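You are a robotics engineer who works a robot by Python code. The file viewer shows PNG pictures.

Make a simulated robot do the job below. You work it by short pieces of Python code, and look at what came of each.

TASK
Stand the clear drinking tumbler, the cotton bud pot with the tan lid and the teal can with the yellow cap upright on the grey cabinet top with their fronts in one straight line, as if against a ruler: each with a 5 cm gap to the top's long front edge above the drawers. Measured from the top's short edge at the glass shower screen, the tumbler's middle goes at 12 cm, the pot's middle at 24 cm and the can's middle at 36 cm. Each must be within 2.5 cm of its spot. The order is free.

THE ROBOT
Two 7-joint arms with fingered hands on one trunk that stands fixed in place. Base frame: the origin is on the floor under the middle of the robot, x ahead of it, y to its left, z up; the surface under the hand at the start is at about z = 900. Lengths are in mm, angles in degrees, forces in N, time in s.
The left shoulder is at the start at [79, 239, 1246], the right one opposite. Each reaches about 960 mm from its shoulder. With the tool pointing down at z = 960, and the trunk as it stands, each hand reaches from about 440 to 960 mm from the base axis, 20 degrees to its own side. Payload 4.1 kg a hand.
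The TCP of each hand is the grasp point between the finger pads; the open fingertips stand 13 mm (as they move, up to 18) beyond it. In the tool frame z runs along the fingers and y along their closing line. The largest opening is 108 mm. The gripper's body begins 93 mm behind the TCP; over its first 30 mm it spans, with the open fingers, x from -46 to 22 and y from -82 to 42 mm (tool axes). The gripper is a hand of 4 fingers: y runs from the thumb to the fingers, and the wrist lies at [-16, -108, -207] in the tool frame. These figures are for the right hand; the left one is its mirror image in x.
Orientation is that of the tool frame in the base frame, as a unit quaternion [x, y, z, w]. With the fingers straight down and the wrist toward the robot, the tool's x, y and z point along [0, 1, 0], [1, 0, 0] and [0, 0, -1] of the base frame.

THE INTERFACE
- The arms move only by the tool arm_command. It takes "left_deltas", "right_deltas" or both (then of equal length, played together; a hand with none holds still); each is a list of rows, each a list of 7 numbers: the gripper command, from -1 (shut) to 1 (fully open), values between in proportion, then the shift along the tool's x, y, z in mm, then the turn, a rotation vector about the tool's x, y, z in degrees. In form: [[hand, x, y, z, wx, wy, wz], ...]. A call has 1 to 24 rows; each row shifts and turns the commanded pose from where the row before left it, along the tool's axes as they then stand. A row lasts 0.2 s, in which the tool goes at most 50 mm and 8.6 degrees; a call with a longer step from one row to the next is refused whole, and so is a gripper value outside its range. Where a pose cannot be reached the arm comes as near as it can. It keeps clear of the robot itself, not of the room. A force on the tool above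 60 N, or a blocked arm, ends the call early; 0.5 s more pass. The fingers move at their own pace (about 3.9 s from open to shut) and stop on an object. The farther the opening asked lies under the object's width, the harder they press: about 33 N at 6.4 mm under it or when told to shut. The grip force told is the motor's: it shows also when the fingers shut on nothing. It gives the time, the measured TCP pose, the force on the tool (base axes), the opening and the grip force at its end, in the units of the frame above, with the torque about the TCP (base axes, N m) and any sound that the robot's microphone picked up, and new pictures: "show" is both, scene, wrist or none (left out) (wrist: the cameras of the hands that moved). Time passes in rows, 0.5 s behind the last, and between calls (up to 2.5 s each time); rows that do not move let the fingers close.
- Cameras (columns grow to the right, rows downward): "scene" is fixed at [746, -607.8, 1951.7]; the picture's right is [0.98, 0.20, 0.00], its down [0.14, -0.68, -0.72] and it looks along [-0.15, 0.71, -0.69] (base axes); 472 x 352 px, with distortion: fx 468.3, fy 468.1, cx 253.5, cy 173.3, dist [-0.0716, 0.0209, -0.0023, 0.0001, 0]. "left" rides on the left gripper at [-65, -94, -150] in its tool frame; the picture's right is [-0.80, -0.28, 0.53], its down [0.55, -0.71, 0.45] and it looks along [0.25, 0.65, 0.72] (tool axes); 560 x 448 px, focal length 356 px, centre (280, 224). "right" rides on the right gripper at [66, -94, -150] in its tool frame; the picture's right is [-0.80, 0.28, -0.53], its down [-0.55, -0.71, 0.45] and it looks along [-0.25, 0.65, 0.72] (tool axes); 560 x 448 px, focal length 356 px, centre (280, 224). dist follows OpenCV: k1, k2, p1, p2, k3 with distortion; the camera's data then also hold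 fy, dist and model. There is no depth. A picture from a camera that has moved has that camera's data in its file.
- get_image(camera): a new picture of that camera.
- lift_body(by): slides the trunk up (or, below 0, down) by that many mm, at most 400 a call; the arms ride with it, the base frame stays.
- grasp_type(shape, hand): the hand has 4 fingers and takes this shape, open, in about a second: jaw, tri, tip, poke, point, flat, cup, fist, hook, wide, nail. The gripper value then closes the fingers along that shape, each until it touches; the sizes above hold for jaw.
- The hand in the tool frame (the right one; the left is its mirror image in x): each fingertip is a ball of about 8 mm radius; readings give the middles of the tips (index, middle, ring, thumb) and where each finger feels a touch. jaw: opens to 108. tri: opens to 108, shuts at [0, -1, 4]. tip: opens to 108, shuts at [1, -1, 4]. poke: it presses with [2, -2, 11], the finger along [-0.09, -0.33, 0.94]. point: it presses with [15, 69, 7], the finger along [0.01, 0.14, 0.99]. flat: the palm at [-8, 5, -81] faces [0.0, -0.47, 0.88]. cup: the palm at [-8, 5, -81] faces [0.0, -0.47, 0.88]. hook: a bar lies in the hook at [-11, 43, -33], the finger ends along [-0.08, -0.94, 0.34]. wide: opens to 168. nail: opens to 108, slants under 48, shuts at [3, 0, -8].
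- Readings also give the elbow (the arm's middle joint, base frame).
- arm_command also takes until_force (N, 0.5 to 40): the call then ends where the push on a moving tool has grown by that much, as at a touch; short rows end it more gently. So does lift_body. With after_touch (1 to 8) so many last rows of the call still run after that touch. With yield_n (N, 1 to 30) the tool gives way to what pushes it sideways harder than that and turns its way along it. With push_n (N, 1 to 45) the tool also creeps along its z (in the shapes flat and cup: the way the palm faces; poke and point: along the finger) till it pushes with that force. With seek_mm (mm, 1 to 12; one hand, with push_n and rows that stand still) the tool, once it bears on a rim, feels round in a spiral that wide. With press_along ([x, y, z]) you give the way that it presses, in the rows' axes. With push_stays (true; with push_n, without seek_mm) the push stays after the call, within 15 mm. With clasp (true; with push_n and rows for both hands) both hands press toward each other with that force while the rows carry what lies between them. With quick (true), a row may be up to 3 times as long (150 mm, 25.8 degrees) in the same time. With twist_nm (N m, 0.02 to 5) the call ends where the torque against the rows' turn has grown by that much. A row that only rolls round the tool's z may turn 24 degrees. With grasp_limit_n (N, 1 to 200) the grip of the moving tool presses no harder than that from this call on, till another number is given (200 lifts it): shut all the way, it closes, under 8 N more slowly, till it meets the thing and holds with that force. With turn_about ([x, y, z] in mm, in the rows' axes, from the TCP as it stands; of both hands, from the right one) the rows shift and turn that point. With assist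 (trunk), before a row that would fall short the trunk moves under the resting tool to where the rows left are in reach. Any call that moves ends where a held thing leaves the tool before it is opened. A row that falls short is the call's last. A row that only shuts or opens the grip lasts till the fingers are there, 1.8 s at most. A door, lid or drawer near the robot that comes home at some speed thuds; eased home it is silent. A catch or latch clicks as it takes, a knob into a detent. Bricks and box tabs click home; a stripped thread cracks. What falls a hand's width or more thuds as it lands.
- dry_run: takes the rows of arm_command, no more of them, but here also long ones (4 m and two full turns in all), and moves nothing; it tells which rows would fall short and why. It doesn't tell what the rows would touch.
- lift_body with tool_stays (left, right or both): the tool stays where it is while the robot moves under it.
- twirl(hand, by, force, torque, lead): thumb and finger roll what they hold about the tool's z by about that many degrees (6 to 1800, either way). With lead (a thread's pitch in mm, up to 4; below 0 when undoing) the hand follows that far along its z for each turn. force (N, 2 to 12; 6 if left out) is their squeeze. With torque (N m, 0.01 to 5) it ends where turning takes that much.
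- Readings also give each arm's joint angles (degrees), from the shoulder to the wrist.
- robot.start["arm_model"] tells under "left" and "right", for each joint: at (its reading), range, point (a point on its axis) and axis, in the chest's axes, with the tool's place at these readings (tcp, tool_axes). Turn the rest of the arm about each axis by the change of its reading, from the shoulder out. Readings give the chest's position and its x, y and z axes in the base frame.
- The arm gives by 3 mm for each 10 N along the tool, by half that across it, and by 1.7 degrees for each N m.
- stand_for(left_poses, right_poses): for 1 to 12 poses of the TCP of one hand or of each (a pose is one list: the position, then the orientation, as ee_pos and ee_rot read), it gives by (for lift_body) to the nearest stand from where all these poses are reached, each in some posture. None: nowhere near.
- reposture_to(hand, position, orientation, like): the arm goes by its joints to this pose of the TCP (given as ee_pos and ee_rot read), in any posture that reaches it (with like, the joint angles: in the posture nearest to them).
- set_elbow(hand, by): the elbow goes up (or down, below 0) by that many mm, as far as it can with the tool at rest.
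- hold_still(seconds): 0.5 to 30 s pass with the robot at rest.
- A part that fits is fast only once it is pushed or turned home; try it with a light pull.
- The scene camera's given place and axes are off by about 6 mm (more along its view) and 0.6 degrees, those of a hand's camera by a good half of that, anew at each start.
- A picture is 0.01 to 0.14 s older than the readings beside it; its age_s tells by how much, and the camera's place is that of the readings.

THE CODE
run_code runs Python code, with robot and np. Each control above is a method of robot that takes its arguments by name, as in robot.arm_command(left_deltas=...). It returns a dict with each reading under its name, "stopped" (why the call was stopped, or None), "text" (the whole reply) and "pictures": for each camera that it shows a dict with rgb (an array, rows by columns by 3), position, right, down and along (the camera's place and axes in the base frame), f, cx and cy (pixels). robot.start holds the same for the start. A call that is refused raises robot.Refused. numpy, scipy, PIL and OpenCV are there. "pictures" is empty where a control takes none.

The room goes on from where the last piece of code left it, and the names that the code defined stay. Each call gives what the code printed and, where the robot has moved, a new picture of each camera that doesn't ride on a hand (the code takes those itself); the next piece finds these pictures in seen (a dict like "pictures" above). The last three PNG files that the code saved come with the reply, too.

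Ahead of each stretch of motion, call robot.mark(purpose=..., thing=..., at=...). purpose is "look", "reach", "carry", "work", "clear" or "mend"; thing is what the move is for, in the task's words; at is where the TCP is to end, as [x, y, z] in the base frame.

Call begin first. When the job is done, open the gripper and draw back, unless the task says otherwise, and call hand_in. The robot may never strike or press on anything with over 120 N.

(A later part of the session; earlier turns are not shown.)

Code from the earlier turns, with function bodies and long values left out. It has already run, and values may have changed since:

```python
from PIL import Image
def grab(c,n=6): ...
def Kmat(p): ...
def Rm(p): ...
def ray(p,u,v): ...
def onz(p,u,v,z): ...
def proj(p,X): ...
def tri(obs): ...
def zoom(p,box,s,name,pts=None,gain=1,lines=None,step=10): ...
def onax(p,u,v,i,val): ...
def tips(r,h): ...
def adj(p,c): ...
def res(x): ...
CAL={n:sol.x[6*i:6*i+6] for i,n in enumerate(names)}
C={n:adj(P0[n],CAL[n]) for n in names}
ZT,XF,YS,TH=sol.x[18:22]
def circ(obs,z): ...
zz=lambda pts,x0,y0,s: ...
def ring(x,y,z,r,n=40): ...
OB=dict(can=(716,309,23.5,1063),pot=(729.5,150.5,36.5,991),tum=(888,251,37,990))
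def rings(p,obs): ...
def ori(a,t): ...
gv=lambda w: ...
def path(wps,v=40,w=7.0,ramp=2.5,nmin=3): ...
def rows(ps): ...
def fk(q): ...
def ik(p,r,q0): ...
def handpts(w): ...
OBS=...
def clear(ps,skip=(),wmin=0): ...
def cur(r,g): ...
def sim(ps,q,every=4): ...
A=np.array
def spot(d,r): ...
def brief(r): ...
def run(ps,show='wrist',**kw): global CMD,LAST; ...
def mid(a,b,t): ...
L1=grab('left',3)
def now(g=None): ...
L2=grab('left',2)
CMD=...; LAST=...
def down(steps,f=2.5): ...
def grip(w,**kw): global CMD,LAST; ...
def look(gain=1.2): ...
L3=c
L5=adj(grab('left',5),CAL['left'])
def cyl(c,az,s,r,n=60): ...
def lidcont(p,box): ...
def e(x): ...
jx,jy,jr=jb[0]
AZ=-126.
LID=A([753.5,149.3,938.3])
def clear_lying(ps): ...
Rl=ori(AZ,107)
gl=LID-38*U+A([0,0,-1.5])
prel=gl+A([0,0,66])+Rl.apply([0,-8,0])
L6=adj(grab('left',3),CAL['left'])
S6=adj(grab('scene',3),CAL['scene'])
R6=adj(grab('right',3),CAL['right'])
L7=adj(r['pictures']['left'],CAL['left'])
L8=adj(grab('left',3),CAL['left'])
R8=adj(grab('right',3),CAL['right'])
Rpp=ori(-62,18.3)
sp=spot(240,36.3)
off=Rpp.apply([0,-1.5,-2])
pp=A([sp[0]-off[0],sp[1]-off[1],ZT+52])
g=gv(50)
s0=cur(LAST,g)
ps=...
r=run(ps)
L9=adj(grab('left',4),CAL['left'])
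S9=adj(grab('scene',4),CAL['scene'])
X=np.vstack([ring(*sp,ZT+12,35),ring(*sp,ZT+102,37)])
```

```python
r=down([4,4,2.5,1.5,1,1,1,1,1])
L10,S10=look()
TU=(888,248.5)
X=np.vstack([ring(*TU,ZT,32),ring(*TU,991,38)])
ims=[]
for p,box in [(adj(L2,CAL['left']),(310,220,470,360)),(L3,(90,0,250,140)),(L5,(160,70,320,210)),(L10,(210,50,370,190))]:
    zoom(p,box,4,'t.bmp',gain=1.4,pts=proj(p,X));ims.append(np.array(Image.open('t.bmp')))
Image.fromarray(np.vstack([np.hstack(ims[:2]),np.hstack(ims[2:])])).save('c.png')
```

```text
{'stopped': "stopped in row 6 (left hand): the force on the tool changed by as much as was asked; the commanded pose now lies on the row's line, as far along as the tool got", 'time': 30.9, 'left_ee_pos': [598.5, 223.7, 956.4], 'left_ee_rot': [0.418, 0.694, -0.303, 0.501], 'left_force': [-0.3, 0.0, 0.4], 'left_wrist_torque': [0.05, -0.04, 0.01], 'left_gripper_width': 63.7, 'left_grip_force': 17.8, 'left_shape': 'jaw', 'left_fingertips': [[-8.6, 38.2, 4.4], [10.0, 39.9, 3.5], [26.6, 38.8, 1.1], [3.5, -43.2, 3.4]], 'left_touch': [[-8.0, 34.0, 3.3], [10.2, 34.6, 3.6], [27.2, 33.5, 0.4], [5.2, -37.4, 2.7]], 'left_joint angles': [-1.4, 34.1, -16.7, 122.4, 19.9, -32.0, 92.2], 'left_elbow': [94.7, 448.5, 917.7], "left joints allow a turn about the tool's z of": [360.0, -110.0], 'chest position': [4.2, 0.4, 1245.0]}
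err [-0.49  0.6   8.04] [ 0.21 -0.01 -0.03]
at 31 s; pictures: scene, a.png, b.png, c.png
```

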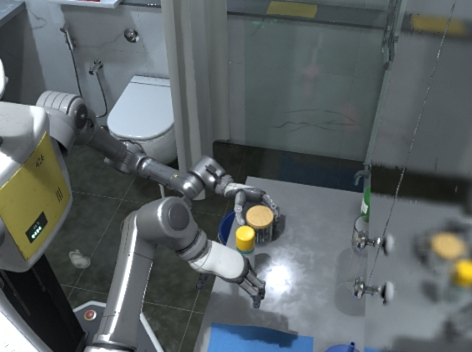

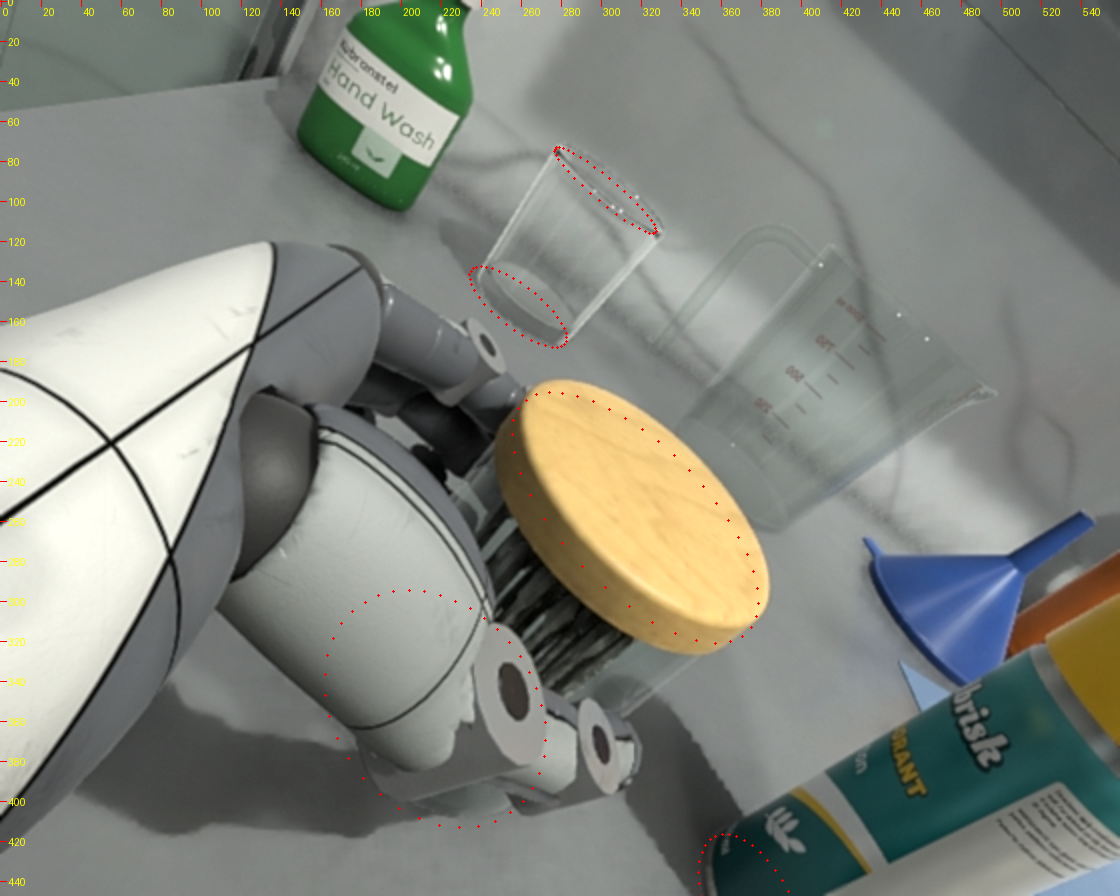

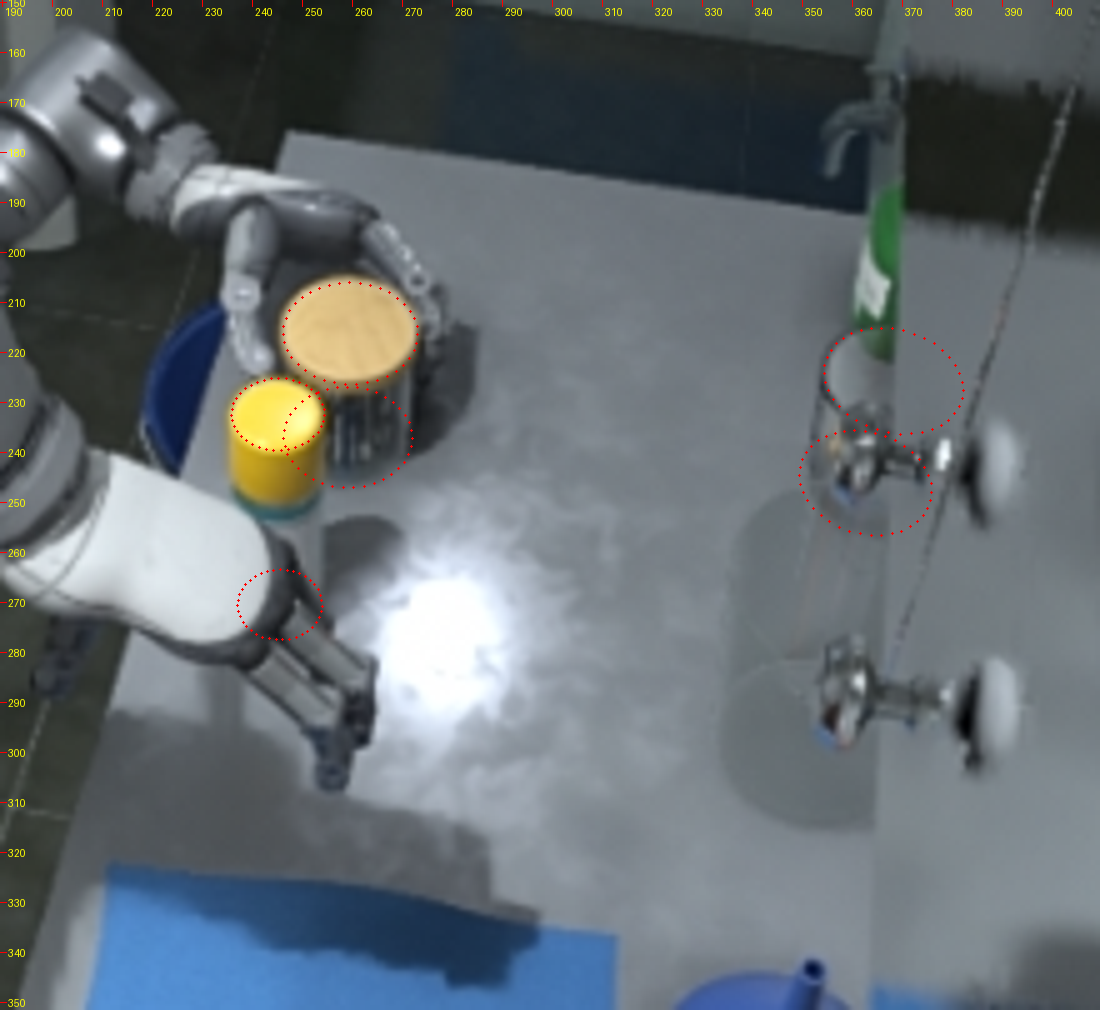

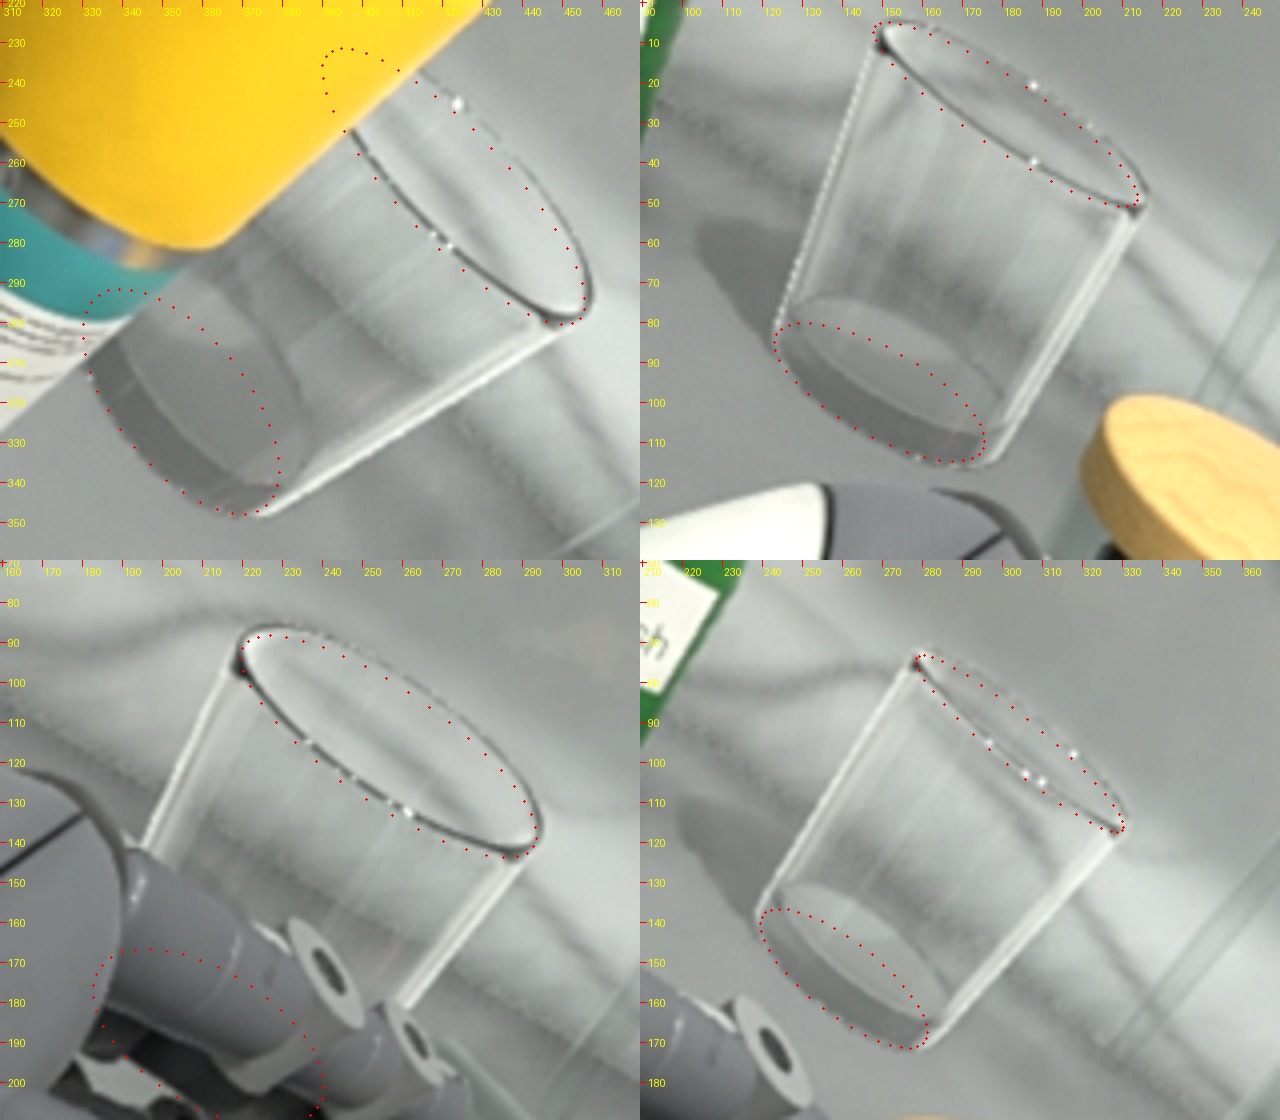

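```python
OBS['pot']=(sp[0],sp[1],37.5,994);OBS['tum']=(888.5,248,38.5,993);OB['tum']=(888.5,248,38.5,992)
Rt=ori(-82,90);gt=A([888.5,248,975.])-Rt.apply([7,-1,0]);pret=gt+[0,0,55]
s0=(CMD[0],CMD[1],gv(94));b=s0[0]+Rpp.apply([0,0,-42])+[0,0,22]
ps=path([s0,(b,Rpp,gv(104)),(A([625,290,1070.]),mid(Rpp,Rt,.15),gv(104)),(A([790,262,1080.]),mid(Rpp,Rt,.75),gv(104)),(pret,Rt,gv(104))],v=34)
print(len(ps),clear(ps),clear(ps[4:]));q=sim(ps,LAST['left_joint angles'])
dr=robot.dry_run(left_deltas=rows(ps+[(gt,Rt,gv(104))]))['text'];print(dr)
if 'every row is in reach' in dr and min(v[0] for v in clear(ps[4:]).values())>20:
    robot.mark(purpose='clear',thing='cotton bud pot with the tan lid',at=b.tolist())
    r=grip(94)
    if r['left_gripper_width']>88:
        robot.mark(purpose='reach',thing='clear drinking tumbler',at=gt.tolist())
        r=run(ps)
L11,S11=look()
```

```text
18 {'can': (65, 3), 'tum': (29, 1), 'soap': (39, 6), 'jug': (90, 11), 'handle': (64, 10), 'pot': (6, 10), 'glass': (28, 15), 'top': (18, 2), 'wall': (32, 5), 'mirror': (20, 15)} {'can': (116, 3), 'tum': (29, 1), 'soap': (39, 6), 'jug': (90, 11), 'handle': (64, 10), 'pot': (27, 3), 'glass': (28, 15), 'top': (88, 2), 'wall': (32, 5), 'mirror': (20, 15)}
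0 [598. 224. 956.] [ -1.  34. -17. 122.  20. -32.  92.] elbow [ 94. 448. 922.] 0.0
4 [ 589.  275. 1026.] [ -1.  47. -11. 129.  29. -36.  96.] elbow [ 97. 515. 977.] 0.0
8 [ 678.  284. 1076.] [ 26.  61. -22. 119.  44. -53.  88.] elbow [ 232.  556. 1091.] 0.0
12 [ 780.  264. 1080.] [ 55.  53. -41.  96.  50. -69.  67.] elbow [ 365.  485. 1158.] 0.0
16 [ 885.  242. 1034.] [ 73.  35. -55.  57.  49. -67.  46.] elbow [ 451.  350. 1195.] 0.0
17 [ 890.  241. 1030.] [ 73.  33. -56.  54.  49. -66.  44.] elbow [ 455.  339. 1196.] 0.0
every row is in reach
left fingertips at the last pose, as now bent (base frame): [[930.0, 239.0, 970.0], [929.0, 257.0, 970.0], [925.0, 274.0, 973.0], [848.0, 239.0, 971.0]]
at 31 s; pictures: scene, a.png, b.png
```

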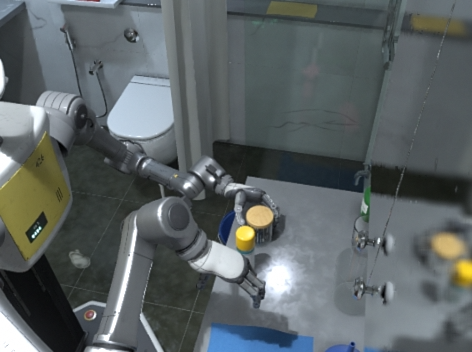

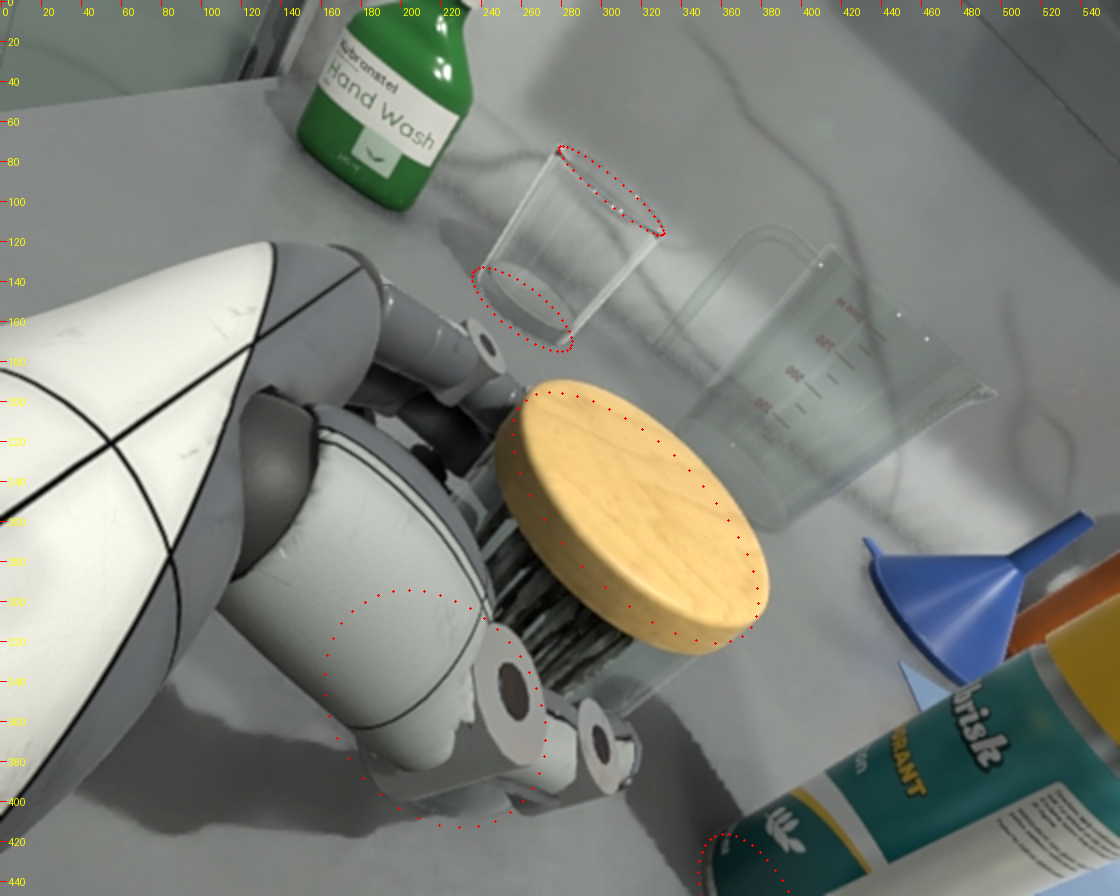

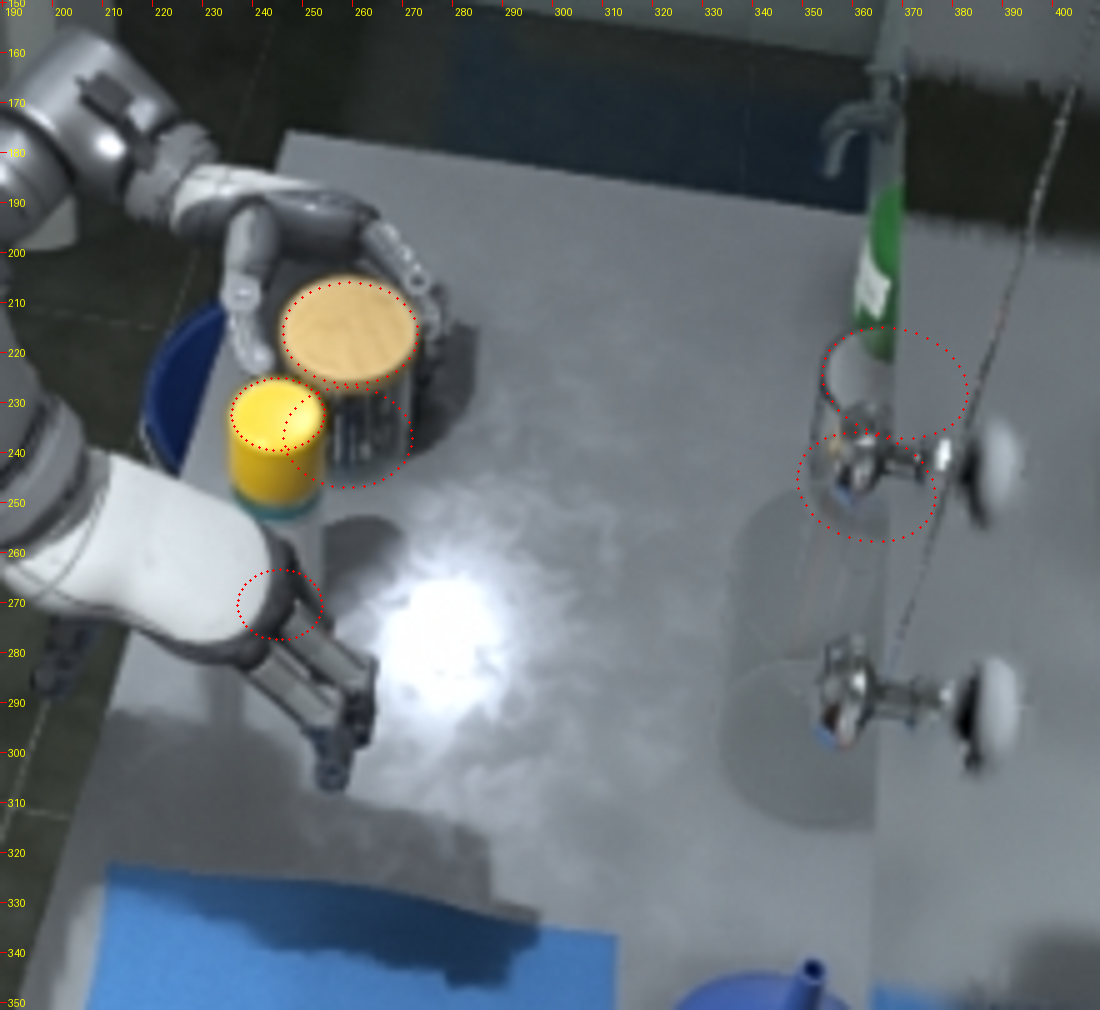

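```python
Sc=C['scene']
xm=(onz(Sc,395,261,991)[0]+onz(Sc,304.7,244.7,991)[0])/2
print(xm,[onax(Sc,*uv,0,xm) for uv in [(365,300),(371,165),(405,0)]])
print('tap',tri([(Sc,364,171),(adj(L2,CAL['left']),30,133)]))
print(tri([(adj(L1,CAL['left']),71,136),(adj(L2,CAL['left']),32,108)]))
b=s0[0]+Rpp.apply([0,0,-22])+[0,0,45]
ps=path([s0,(b,Rpp,gv(104)),(A([612,245,1062.]),ori(-58,27),gv(104)),(A([740,240,1066.]),ori(-66,62),gv(104)),(A([850,240,1048.]),ori(-79,86),gv(104)),(gt+[0,0,48],Rt,gv(104))],v=32)
print(len(ps),clear(ps),clear(ps[5:]),[clear([p])['pot'] for p in ps[:8]]);q=sim(ps,LAST['left_joint angles'],2)
print(robot.dry_run(left_deltas=rows(ps+[(gt,Rt,gv(104))]))['text'])
```

```text
843.3679204127528 [array([ 843.37, -172.75, 1285.61]), array([ 843.37,  147.81, 1294.02]), array([ 843.37,  209.2 , 1621.49])]
tap (array([910.76, 809.01, 673.96]), [array([-0.1,  1.4]), array([-0.9, -3.3])])
(array([966.1 , 899.39, 651.07]), [array([-0.1,  0.1]), array([ 0.1, -0.1])])
18 {'can': (65, 3), 'tum': (23, 1), 'soap': (46, 6), 'jug': (88, 11), 'handle': (60, 0), 'pot': (6, 10), 'glass': (98, 15), 'top': (18, 2), 'wall': (32, 5), 'mirror': (24, 15)} {'can': (76, 3), 'tum': (23, 1), 'soap': (46, 6), 'jug': (88, 11), 'handle': (60, 0), 'pot': (52, 3), 'glass': (98, 15), 'top': (106, 0), 'wall': (32, 5), 'mirror': (24, 15)} [(6, 10), (8, 3), (11, 0), (16, 3), (31, 2), (52, 3), (54, 3), (54, 3)]
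0 [598. 224. 956.] [ -1.  34. -17. 122.  20. -32.  92.] elbow [ 94. 448. 922.] 0.0
2 [591. 234. 978.] [ -1.  37. -15. 125.  22. -34.  94.] elbow [ 91. 462. 931.] 0.0
4 [ 596.  244. 1039.] [  3.  41. -12. 131.  22. -46.  99.] elbow [121. 484. 951.] 0.0
6 [ 634.  244. 1064.] [ 16.  46. -17. 130.  25. -63. 101.] elbow [200. 504. 995.] 0.0
8 [ 682.  242. 1065.] [ 30.  50. -24. 121.  33. -71.  94.] elbow [ 273.  505. 1046.] 0.0
10 [ 735.  240. 1066.] [ 44.  49. -31. 109.  39. -77.  84.] elbow [ 337.  482. 1093.] 0.0
12 [ 786.  240. 1062.] [ 56.  45. -39.  94.  42. -79.  70.] elbow [ 388.  445. 1133.] 0.0
14 [ 841.  240. 1050.] [ 65.  39. -46.  74.  44. -76.  55.] elbow [ 429.  393. 1167.] 0.0
16 [ 885.  241. 1027.] [ 71.  32. -51.  56.  45. -68.  44.] elbow [ 452.  340. 1182.] 0.0
17 [ 890.  241. 1023.] [ 72.  31. -52.  53.  46. -67.  43.] elbow [ 454.  333. 1183.] 0.0
every row is in reach
left fingertips at the last pose, as now bent (base frame): [[929.0, 239.0, 970.0], [929.0, 257.0, 970.0], [925.0, 274.0, 973.0], [847.0, 239.0, 971.0]]
at 31 s; pictures: scene
```

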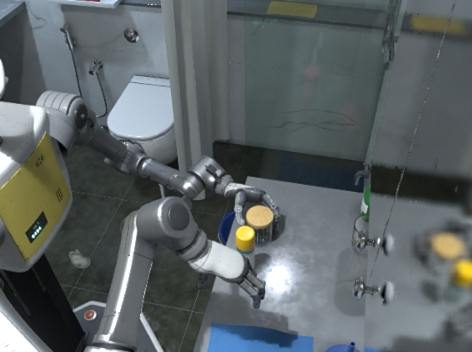

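```python
robot.mark(purpose='clear',thing='cotton bud pot with the tan lid',at=b.tolist())
r=grip(98)
ps[1]=(ps[1][0],ps[1][1],gv(104));ps[2]=(ps[2][0],ps[2][1],gv(104))
if r['left_gripper_width']>90:
    robot.mark(purpose='reach',thing='clear drinking tumbler',at=gt.tolist())
    r=run(ps)
L11,S11=look()
```

```text
{'stopped': None, 'time': 32.3, 'left_ee_pos': [599.7, 222.9, 955.8], 'left_ee_rot': [0.418, 0.695, -0.304, 0.501], 'left_force': [0.3, 0.5, -0.4], 'left_mean force': [0.09, -0.14, 0.37], 'left_wrist_torque': [-0.02, -0.01, -0.01], 'left_gripper_width': 98.5, 'left_grip_force': 0.1, 'left_shape': 'jaw', 'left_fingertips': [[-9.0, 57.6, 3.8], [8.3, 56.5, 3.8], [26.6, 56.4, 1.0], [7.2, -57.4, 2.3]], 'left_joint angles': [-1.2, 34.1, -16.7, 122.3, 20.0, -32.1, 92.2], 'left_elbow': [90.1, 447.5, 922.9], "left joints allow a turn about the tool's z of": [360.0, -110.0], 'chest position': [4.4, 0.5, 1245.0]}
{'stopped': None, 'time': 36.8, 'left_ee_pos': [890.1, 242.5, 1022.8], 'left_ee_rot': [0.655, 0.755, 0.001, 0.002], 'left_force': [0.2, 0.2, -0.5], 'left_wrist_torque': [-0.01, -0.03, -0.01], 'left_gripper_width': 104.6, 'left_grip_force': 0.0, 'left_shape': 'jaw', 'left_fingertips': [[-9.1, 59.3, 4.0], [8.5, 59.2, 4.0], [27.4, 60.8, -0.5], [6.8, -59.0, 3.2]], 'left_joint angles': [70.9, 33.2, -52.0, 56.8, 45.3, -67.8, 44.7], 'left_elbow': [449.9, 345.5, 1181.0], "left joints allow a turn about the tool's z of": [40.0, -40.0], 'chest position': [5.6, 0.6, 1243.8]}
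err [-0.36  1.29 -0.2 ] [-0.24 -0.1  -0.11]
at 37 s; pictures: scene, a.png, b.png
```

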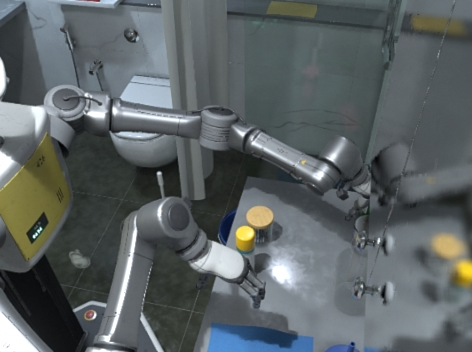

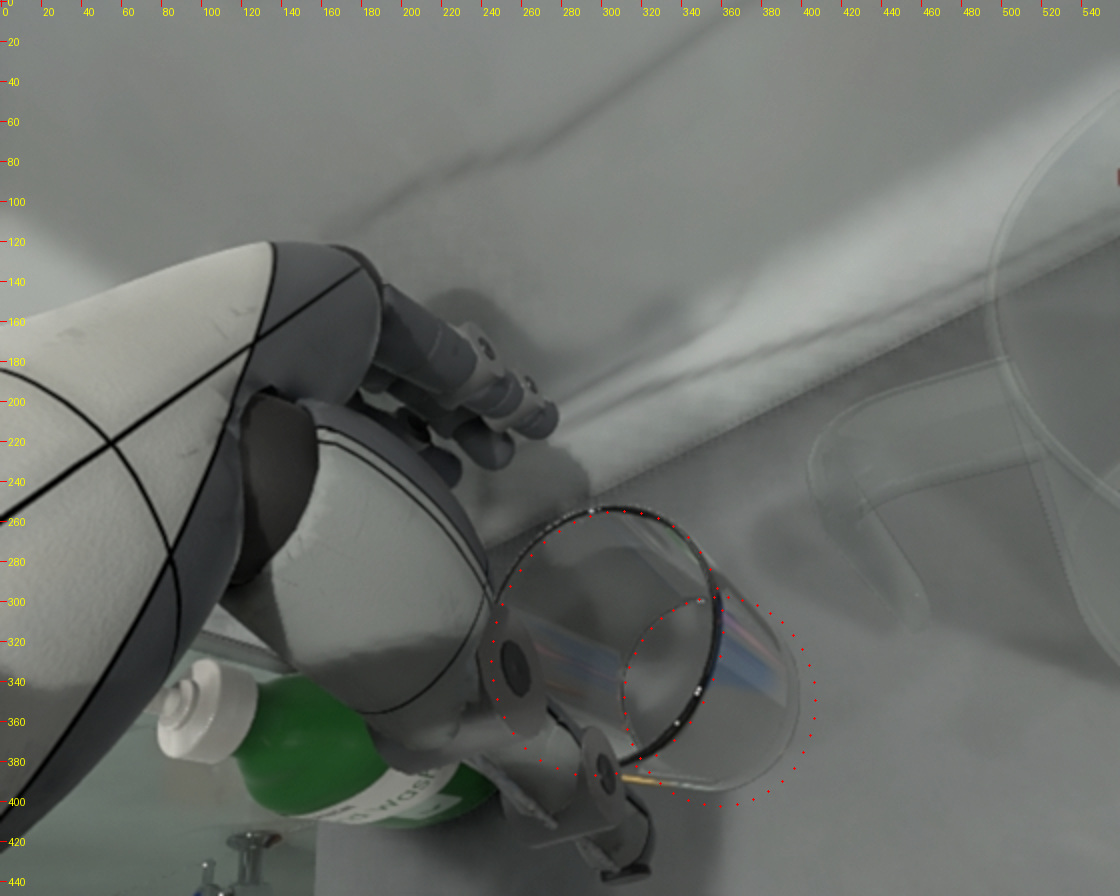

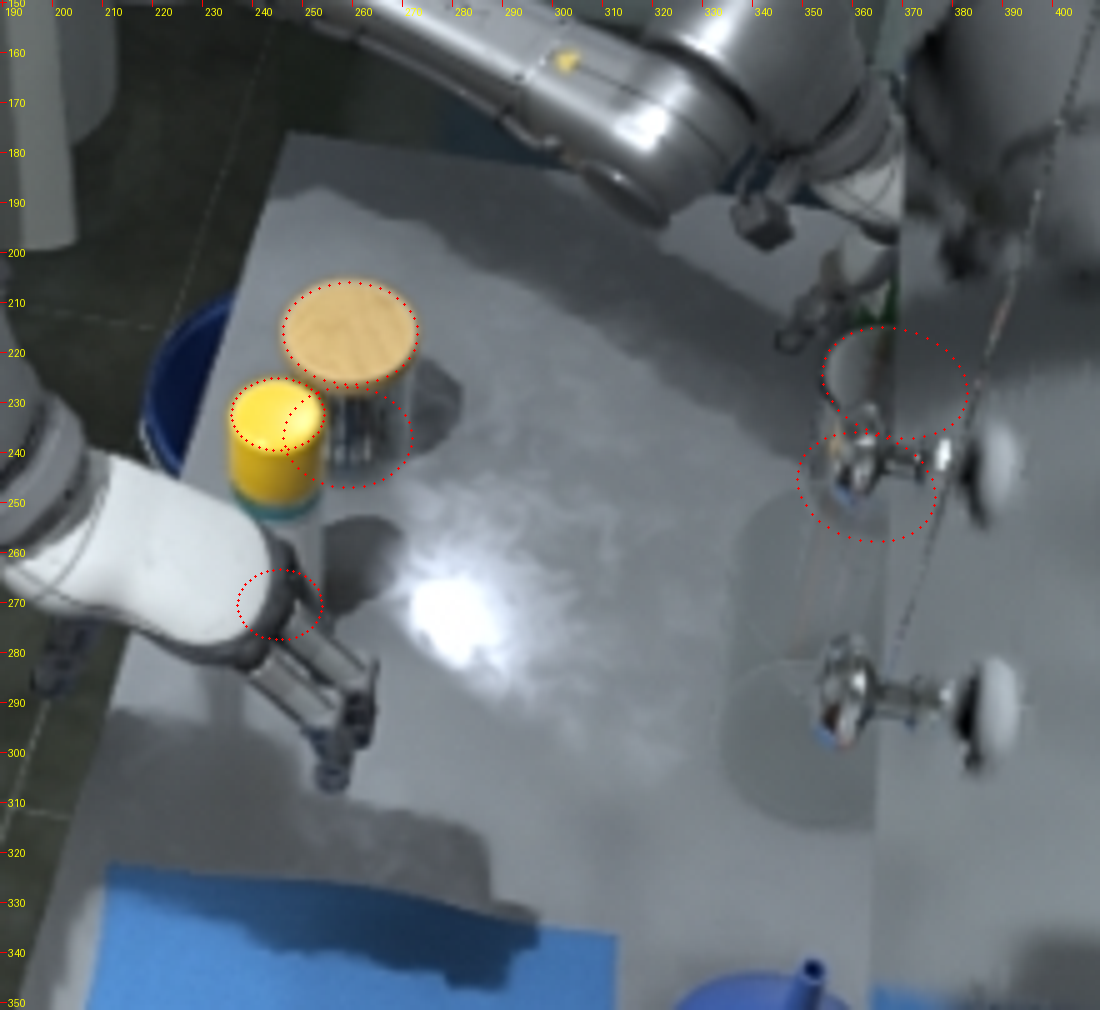

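```python
r=run(path([CMD,(gt+[1,-1,-1],Rt,gv(98))],v=15))
if not r['stopped'] and np.linalg.norm(r['left_force'])<3:
    r=grip(50,grasp_limit_n=18)
L12,S12=look(1.5)
R12=adj(grab('right',3),CAL['right'])
zoom(R12,(0,0,280,150),4,'c.png',gain=1.4)
```

```text
{'stopped': None, 'time': 38.4, 'left_ee_pos': [889.9, 239.1, 971.6], 'left_ee_rot': [0.655, 0.755, 0.0, 0.001], 'left_force': [0.1, 0.0, 0.2], 'left_wrist_torque': [-0.02, -0.01, 0.03], 'left_gripper_width': 98.4, 'left_grip_force': 0.1, 'left_shape': 'jaw', 'left_fingertips': [[-8.6, 55.7, 5.0], [10.2, 56.1, 4.5], [27.3, 57.6, -0.2], [7.2, -56.2, 3.1]], 'left_joint angles': [67.7, 30.9, -52.8, 54.1, 42.9, -63.4, 45.4], 'left_elbow': [447.0, 336.1, 1153.3], "left joints allow a turn about the tool's z of": [40.0, -40.0], 'chest position': [5.6, 0.5, 1243.8]}
err [-1.56 -1.11 -2.4 ] [-0.08 -0.09 -0.11]
{'stopped': None, 'time': 39.9, 'left_ee_pos': [890.2, 239.0, 971.5], 'left_ee_rot': [0.655, 0.755, 0.0, 0.001], 'left_force': [-0.1, -0.2, -0.2], 'left_mean force': [0.1, -0.08, -0.25], 'left_wrist_torque': [0.0, 0.04, 0.05], 'left_gripper_width': 67.3, 'left_grip_force': 17.6, 'left_shape': 'jaw', 'left_fingertips': [[-9.4, 39.2, 3.9], [10.1, 44.2, 4.2], [27.8, 41.6, -0.5], [4.0, -42.0, 2.5]], 'left_touch': [[-6.3, 35.7, 4.6], [7.7, 38.9, 4.1], [25.4, 37.2, 0.1], [4.8, -37.1, 2.7]], 'left_joint angles': [67.7, 30.9, -52.8, 54.1, 42.9, -63.4, 45.4], 'left_elbow': [447.0, 336.1, 1153.3], "left joints allow a turn about the tool's z of": [40.0, -40.0], 'chest position': [5.8, 0.5, 1243.8]}
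at 40 s; pictures: scene, a.png, b.png, c.png
```

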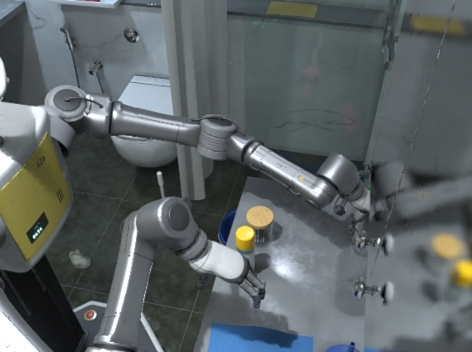

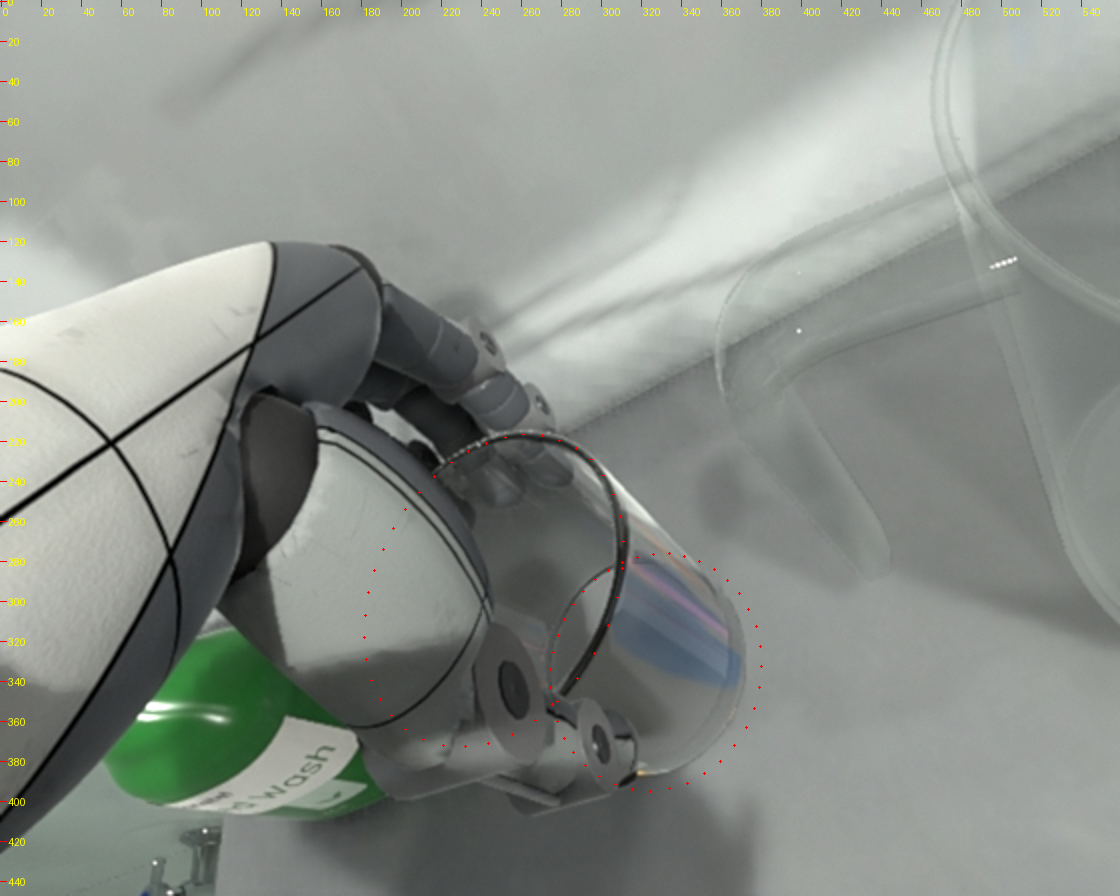

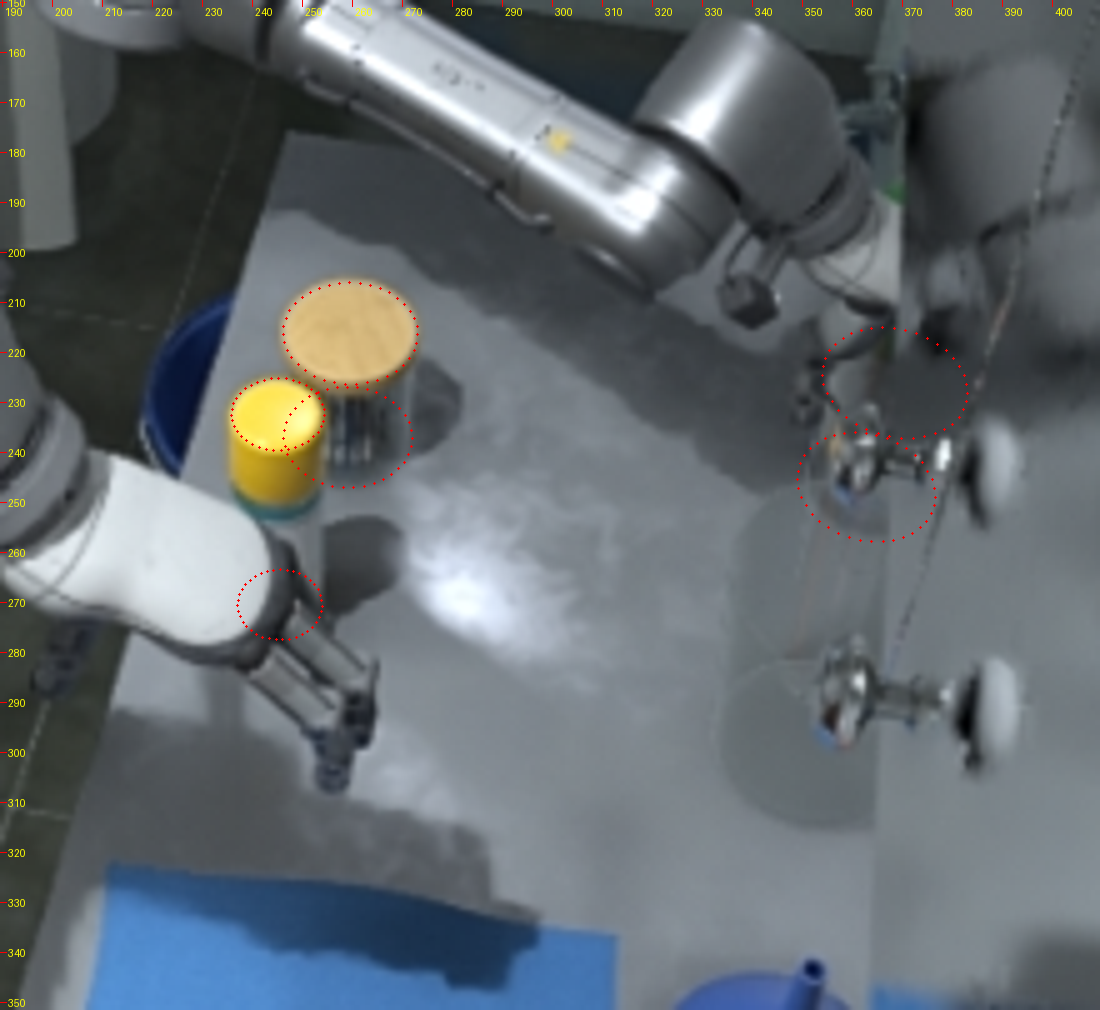

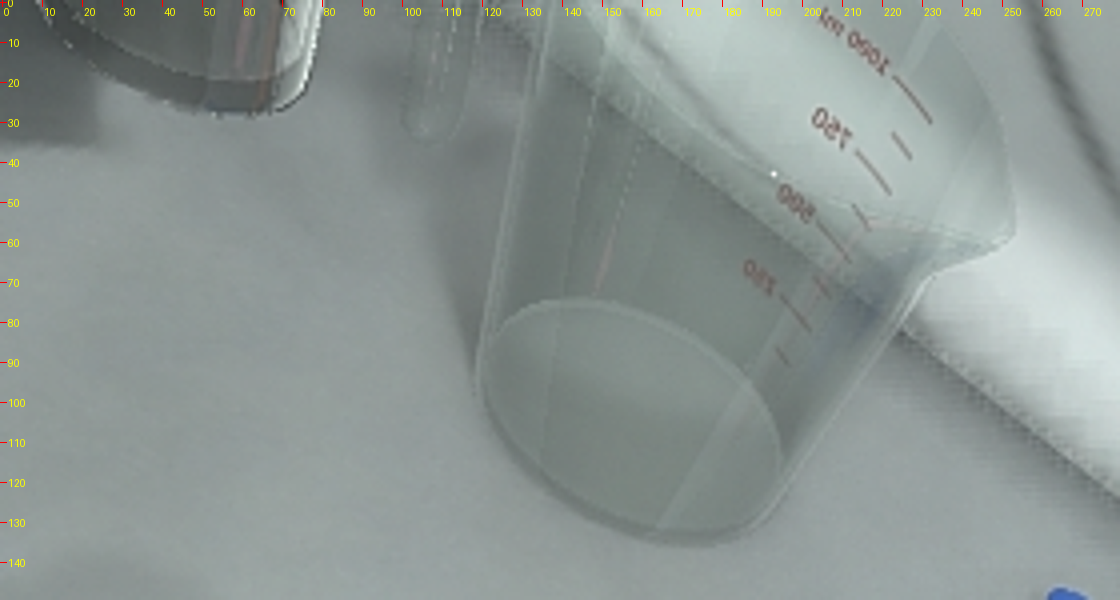

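```python
stb=spot(120,38);Rtp=ori(-78,90);off=Rtp.apply([9.5,.5,0]);pt=A([stb[0]-off[0],stb[1]-off[1],972.])
g=gv(50);s0=cur(LAST,g)
ps=path([s0,(s0[0]+[-10,1,28],Rt,g),(A([735,275,1012.]),ori(-80,90),g),(pt+[22,-2,32],Rtp,g),(pt+[0,0,9],Rtp,g)],v=30,ramp=3)
print(len(ps),clear(ps,skip=['tum'],wmin=72))
q=LAST['left_joint angles'];m=[]
for p,r_,_ in ps:
    q,_e=ik(p,r_,A(q));J=fk(q)[2];seg=J[3]+np.outer(np.linspace(0,1,20),J[5]-J[3])
    m.append((int(np.hypot(np.maximum(0,510-seg[:,0]),490-seg[:,1]).min()),int(np.linalg.norm((p+r_.apply([9.5,.5,0]))[:2]-sp)-76)))
print(m)
if min(a for a,b_ in m)>90 and min(b_ for a,b_ in m)>25:
    robot.mark(purpose='carry',thing='clear drinking tumbler',at=pt.tolist())
    r=run(ps)
    OB['tum']=(stb[0],stb[1],38.5,1001)
L13,S13=look()
```

```text
16 {'can': (106, 16), 'soap': (47, 9), 'jug': (57, 16), 'handle': (43, 11), 'pot': (41, 3), 'glass': (96, 9), 'top': (55, 1), 'wall': (48, 5), 'mirror': (54, 15)}
[(173, 217), (171, 216), (165, 213), (146, 196), (126, 169), (113, 142), (105, 117), (101, 92), (101, 70), (102, 54), (103, 45), (107, 43), (113, 44), (123, 43), (128, 44), (129, 44)]
{'stopped': None, 'time': 44.2, 'left_ee_pos': [601.0, 334.9, 982.8], 'left_ee_rot': [0.631, 0.775, 0.0, 0.001], 'left_force': [0.1, -0.2, -1.9], 'left_wrist_torque': [0.01, 0.0, 0.0], 'left_gripper_width': 65.2, 'left_grip_force': 18.5, 'left_shape': 'jaw', 'left_fingertips': [[-9.4, 39.2, 3.9], [10.1, 44.2, 4.2], [26.9, 41.9, 1.5], [4.0, -42.0, 2.5]], 'left_touch': [[-7.0, 35.3, 4.4], [9.1, 38.4, 3.8], [23.5, 37.5, -0.1], [4.7, -37.3, 1.9]], 'left_joint angles': [33.6, 66.7, -39.7, 127.0, 37.7, -82.9, 71.6], 'left_elbow': [245.8, 565.1, 1130.7], "left joints allow a turn about the tool's z of": [240.0, -90.0], 'chest position': [6.2, 0.9, 1243.6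]}
err [1.37 0.22 1.8 ] [-0.07 -0.09  0.3 ]
at 44 s; pictures: scene, a.png, b.png
```

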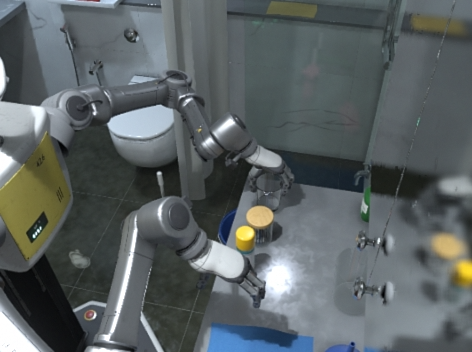

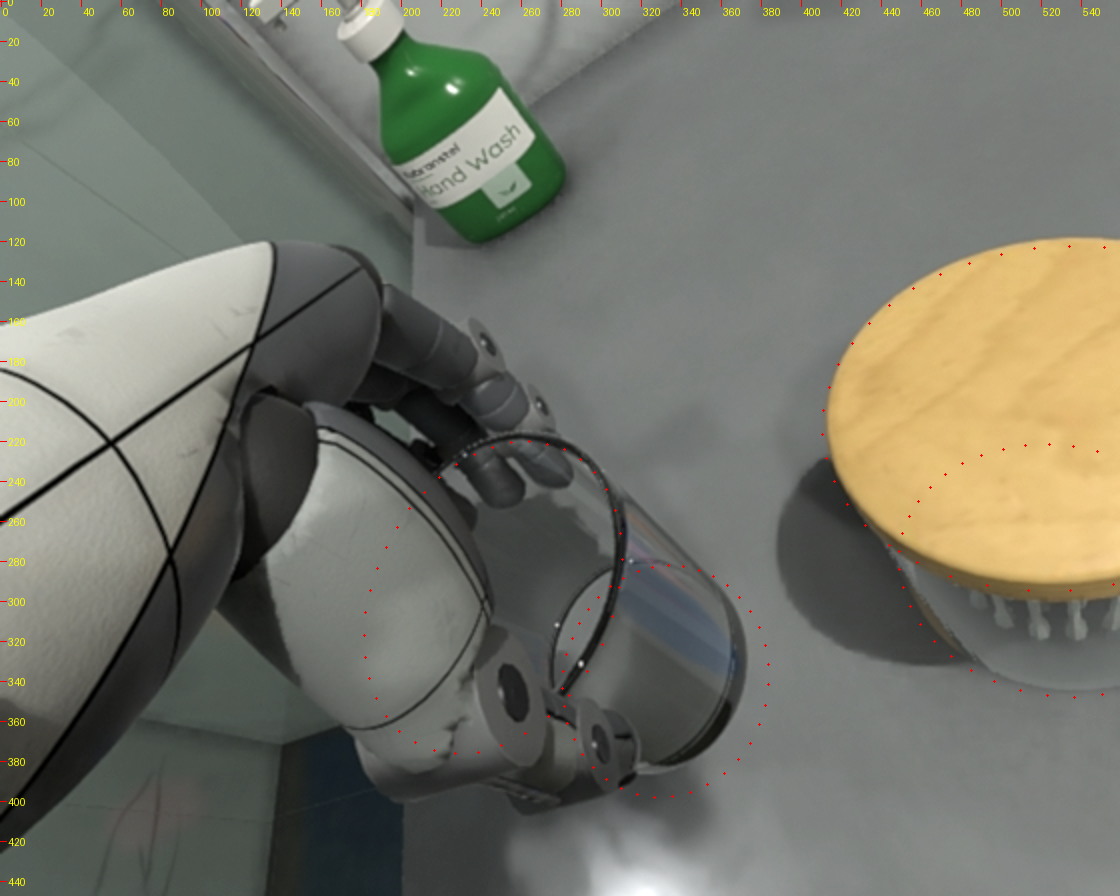

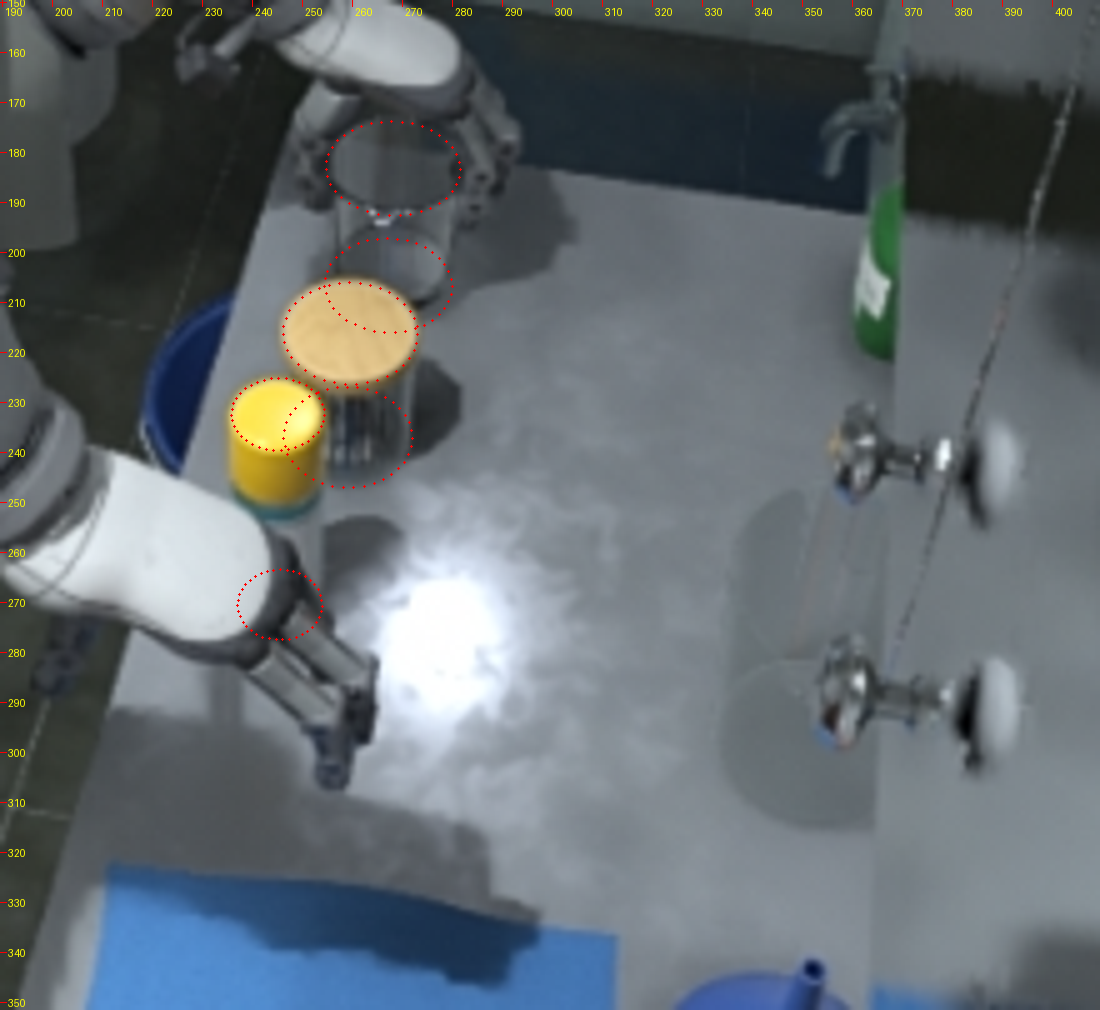

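```python
r=down([4,3,2,1.5,1,1,1,1],f=3)
OB['tum']=(stb[0],stb[1],38.5,992)
L14,S14=look()
```

```text
{'stopped': "stopped in row 8 (left hand): the force on the tool changed by as much as was asked; the commanded pose now lies on the row's line, as far along as the tool got", 'time': 46.4, 'left_ee_pos': [600.4, 333.9, 971.9], 'left_ee_rot': [0.631, 0.775, 0.001, 0.002], 'left_force': [0.1, 0.2, -0.8], 'left_wrist_torque': [0.01, -0.06, -0.01], 'left_gripper_width': 65.2, 'left_grip_force': 18.1, 'left_shape': 'jaw', 'left_fingertips': [[-9.4, 39.2, 3.9], [10.1, 44.2, 4.2], [26.9, 41.9, 1.5], [4.0, -42.0, 2.5]], 'left_touch': [[-6.7, 34.9, 4.0], [9.4, 39.1, 3.9], [24.2, 37.4, 0.2], [5.6, -37.2, 2.0]], 'left_joint angles': [32.5, 66.1, -40.3, 126.6, 36.0, -82.1, 71.6], 'left_elbow': [241.4, 565.1, 1124.7], "left joints allow a turn about the tool's z of": [240.0, -90.0], 'chest position': [6.2, 0.8, 1243.6]}
err [ 0.77 -0.78  5.4 ] [-0.23 -0.11  0.3 ]
at 46 s; pictures: scene, a.png, b.png
```

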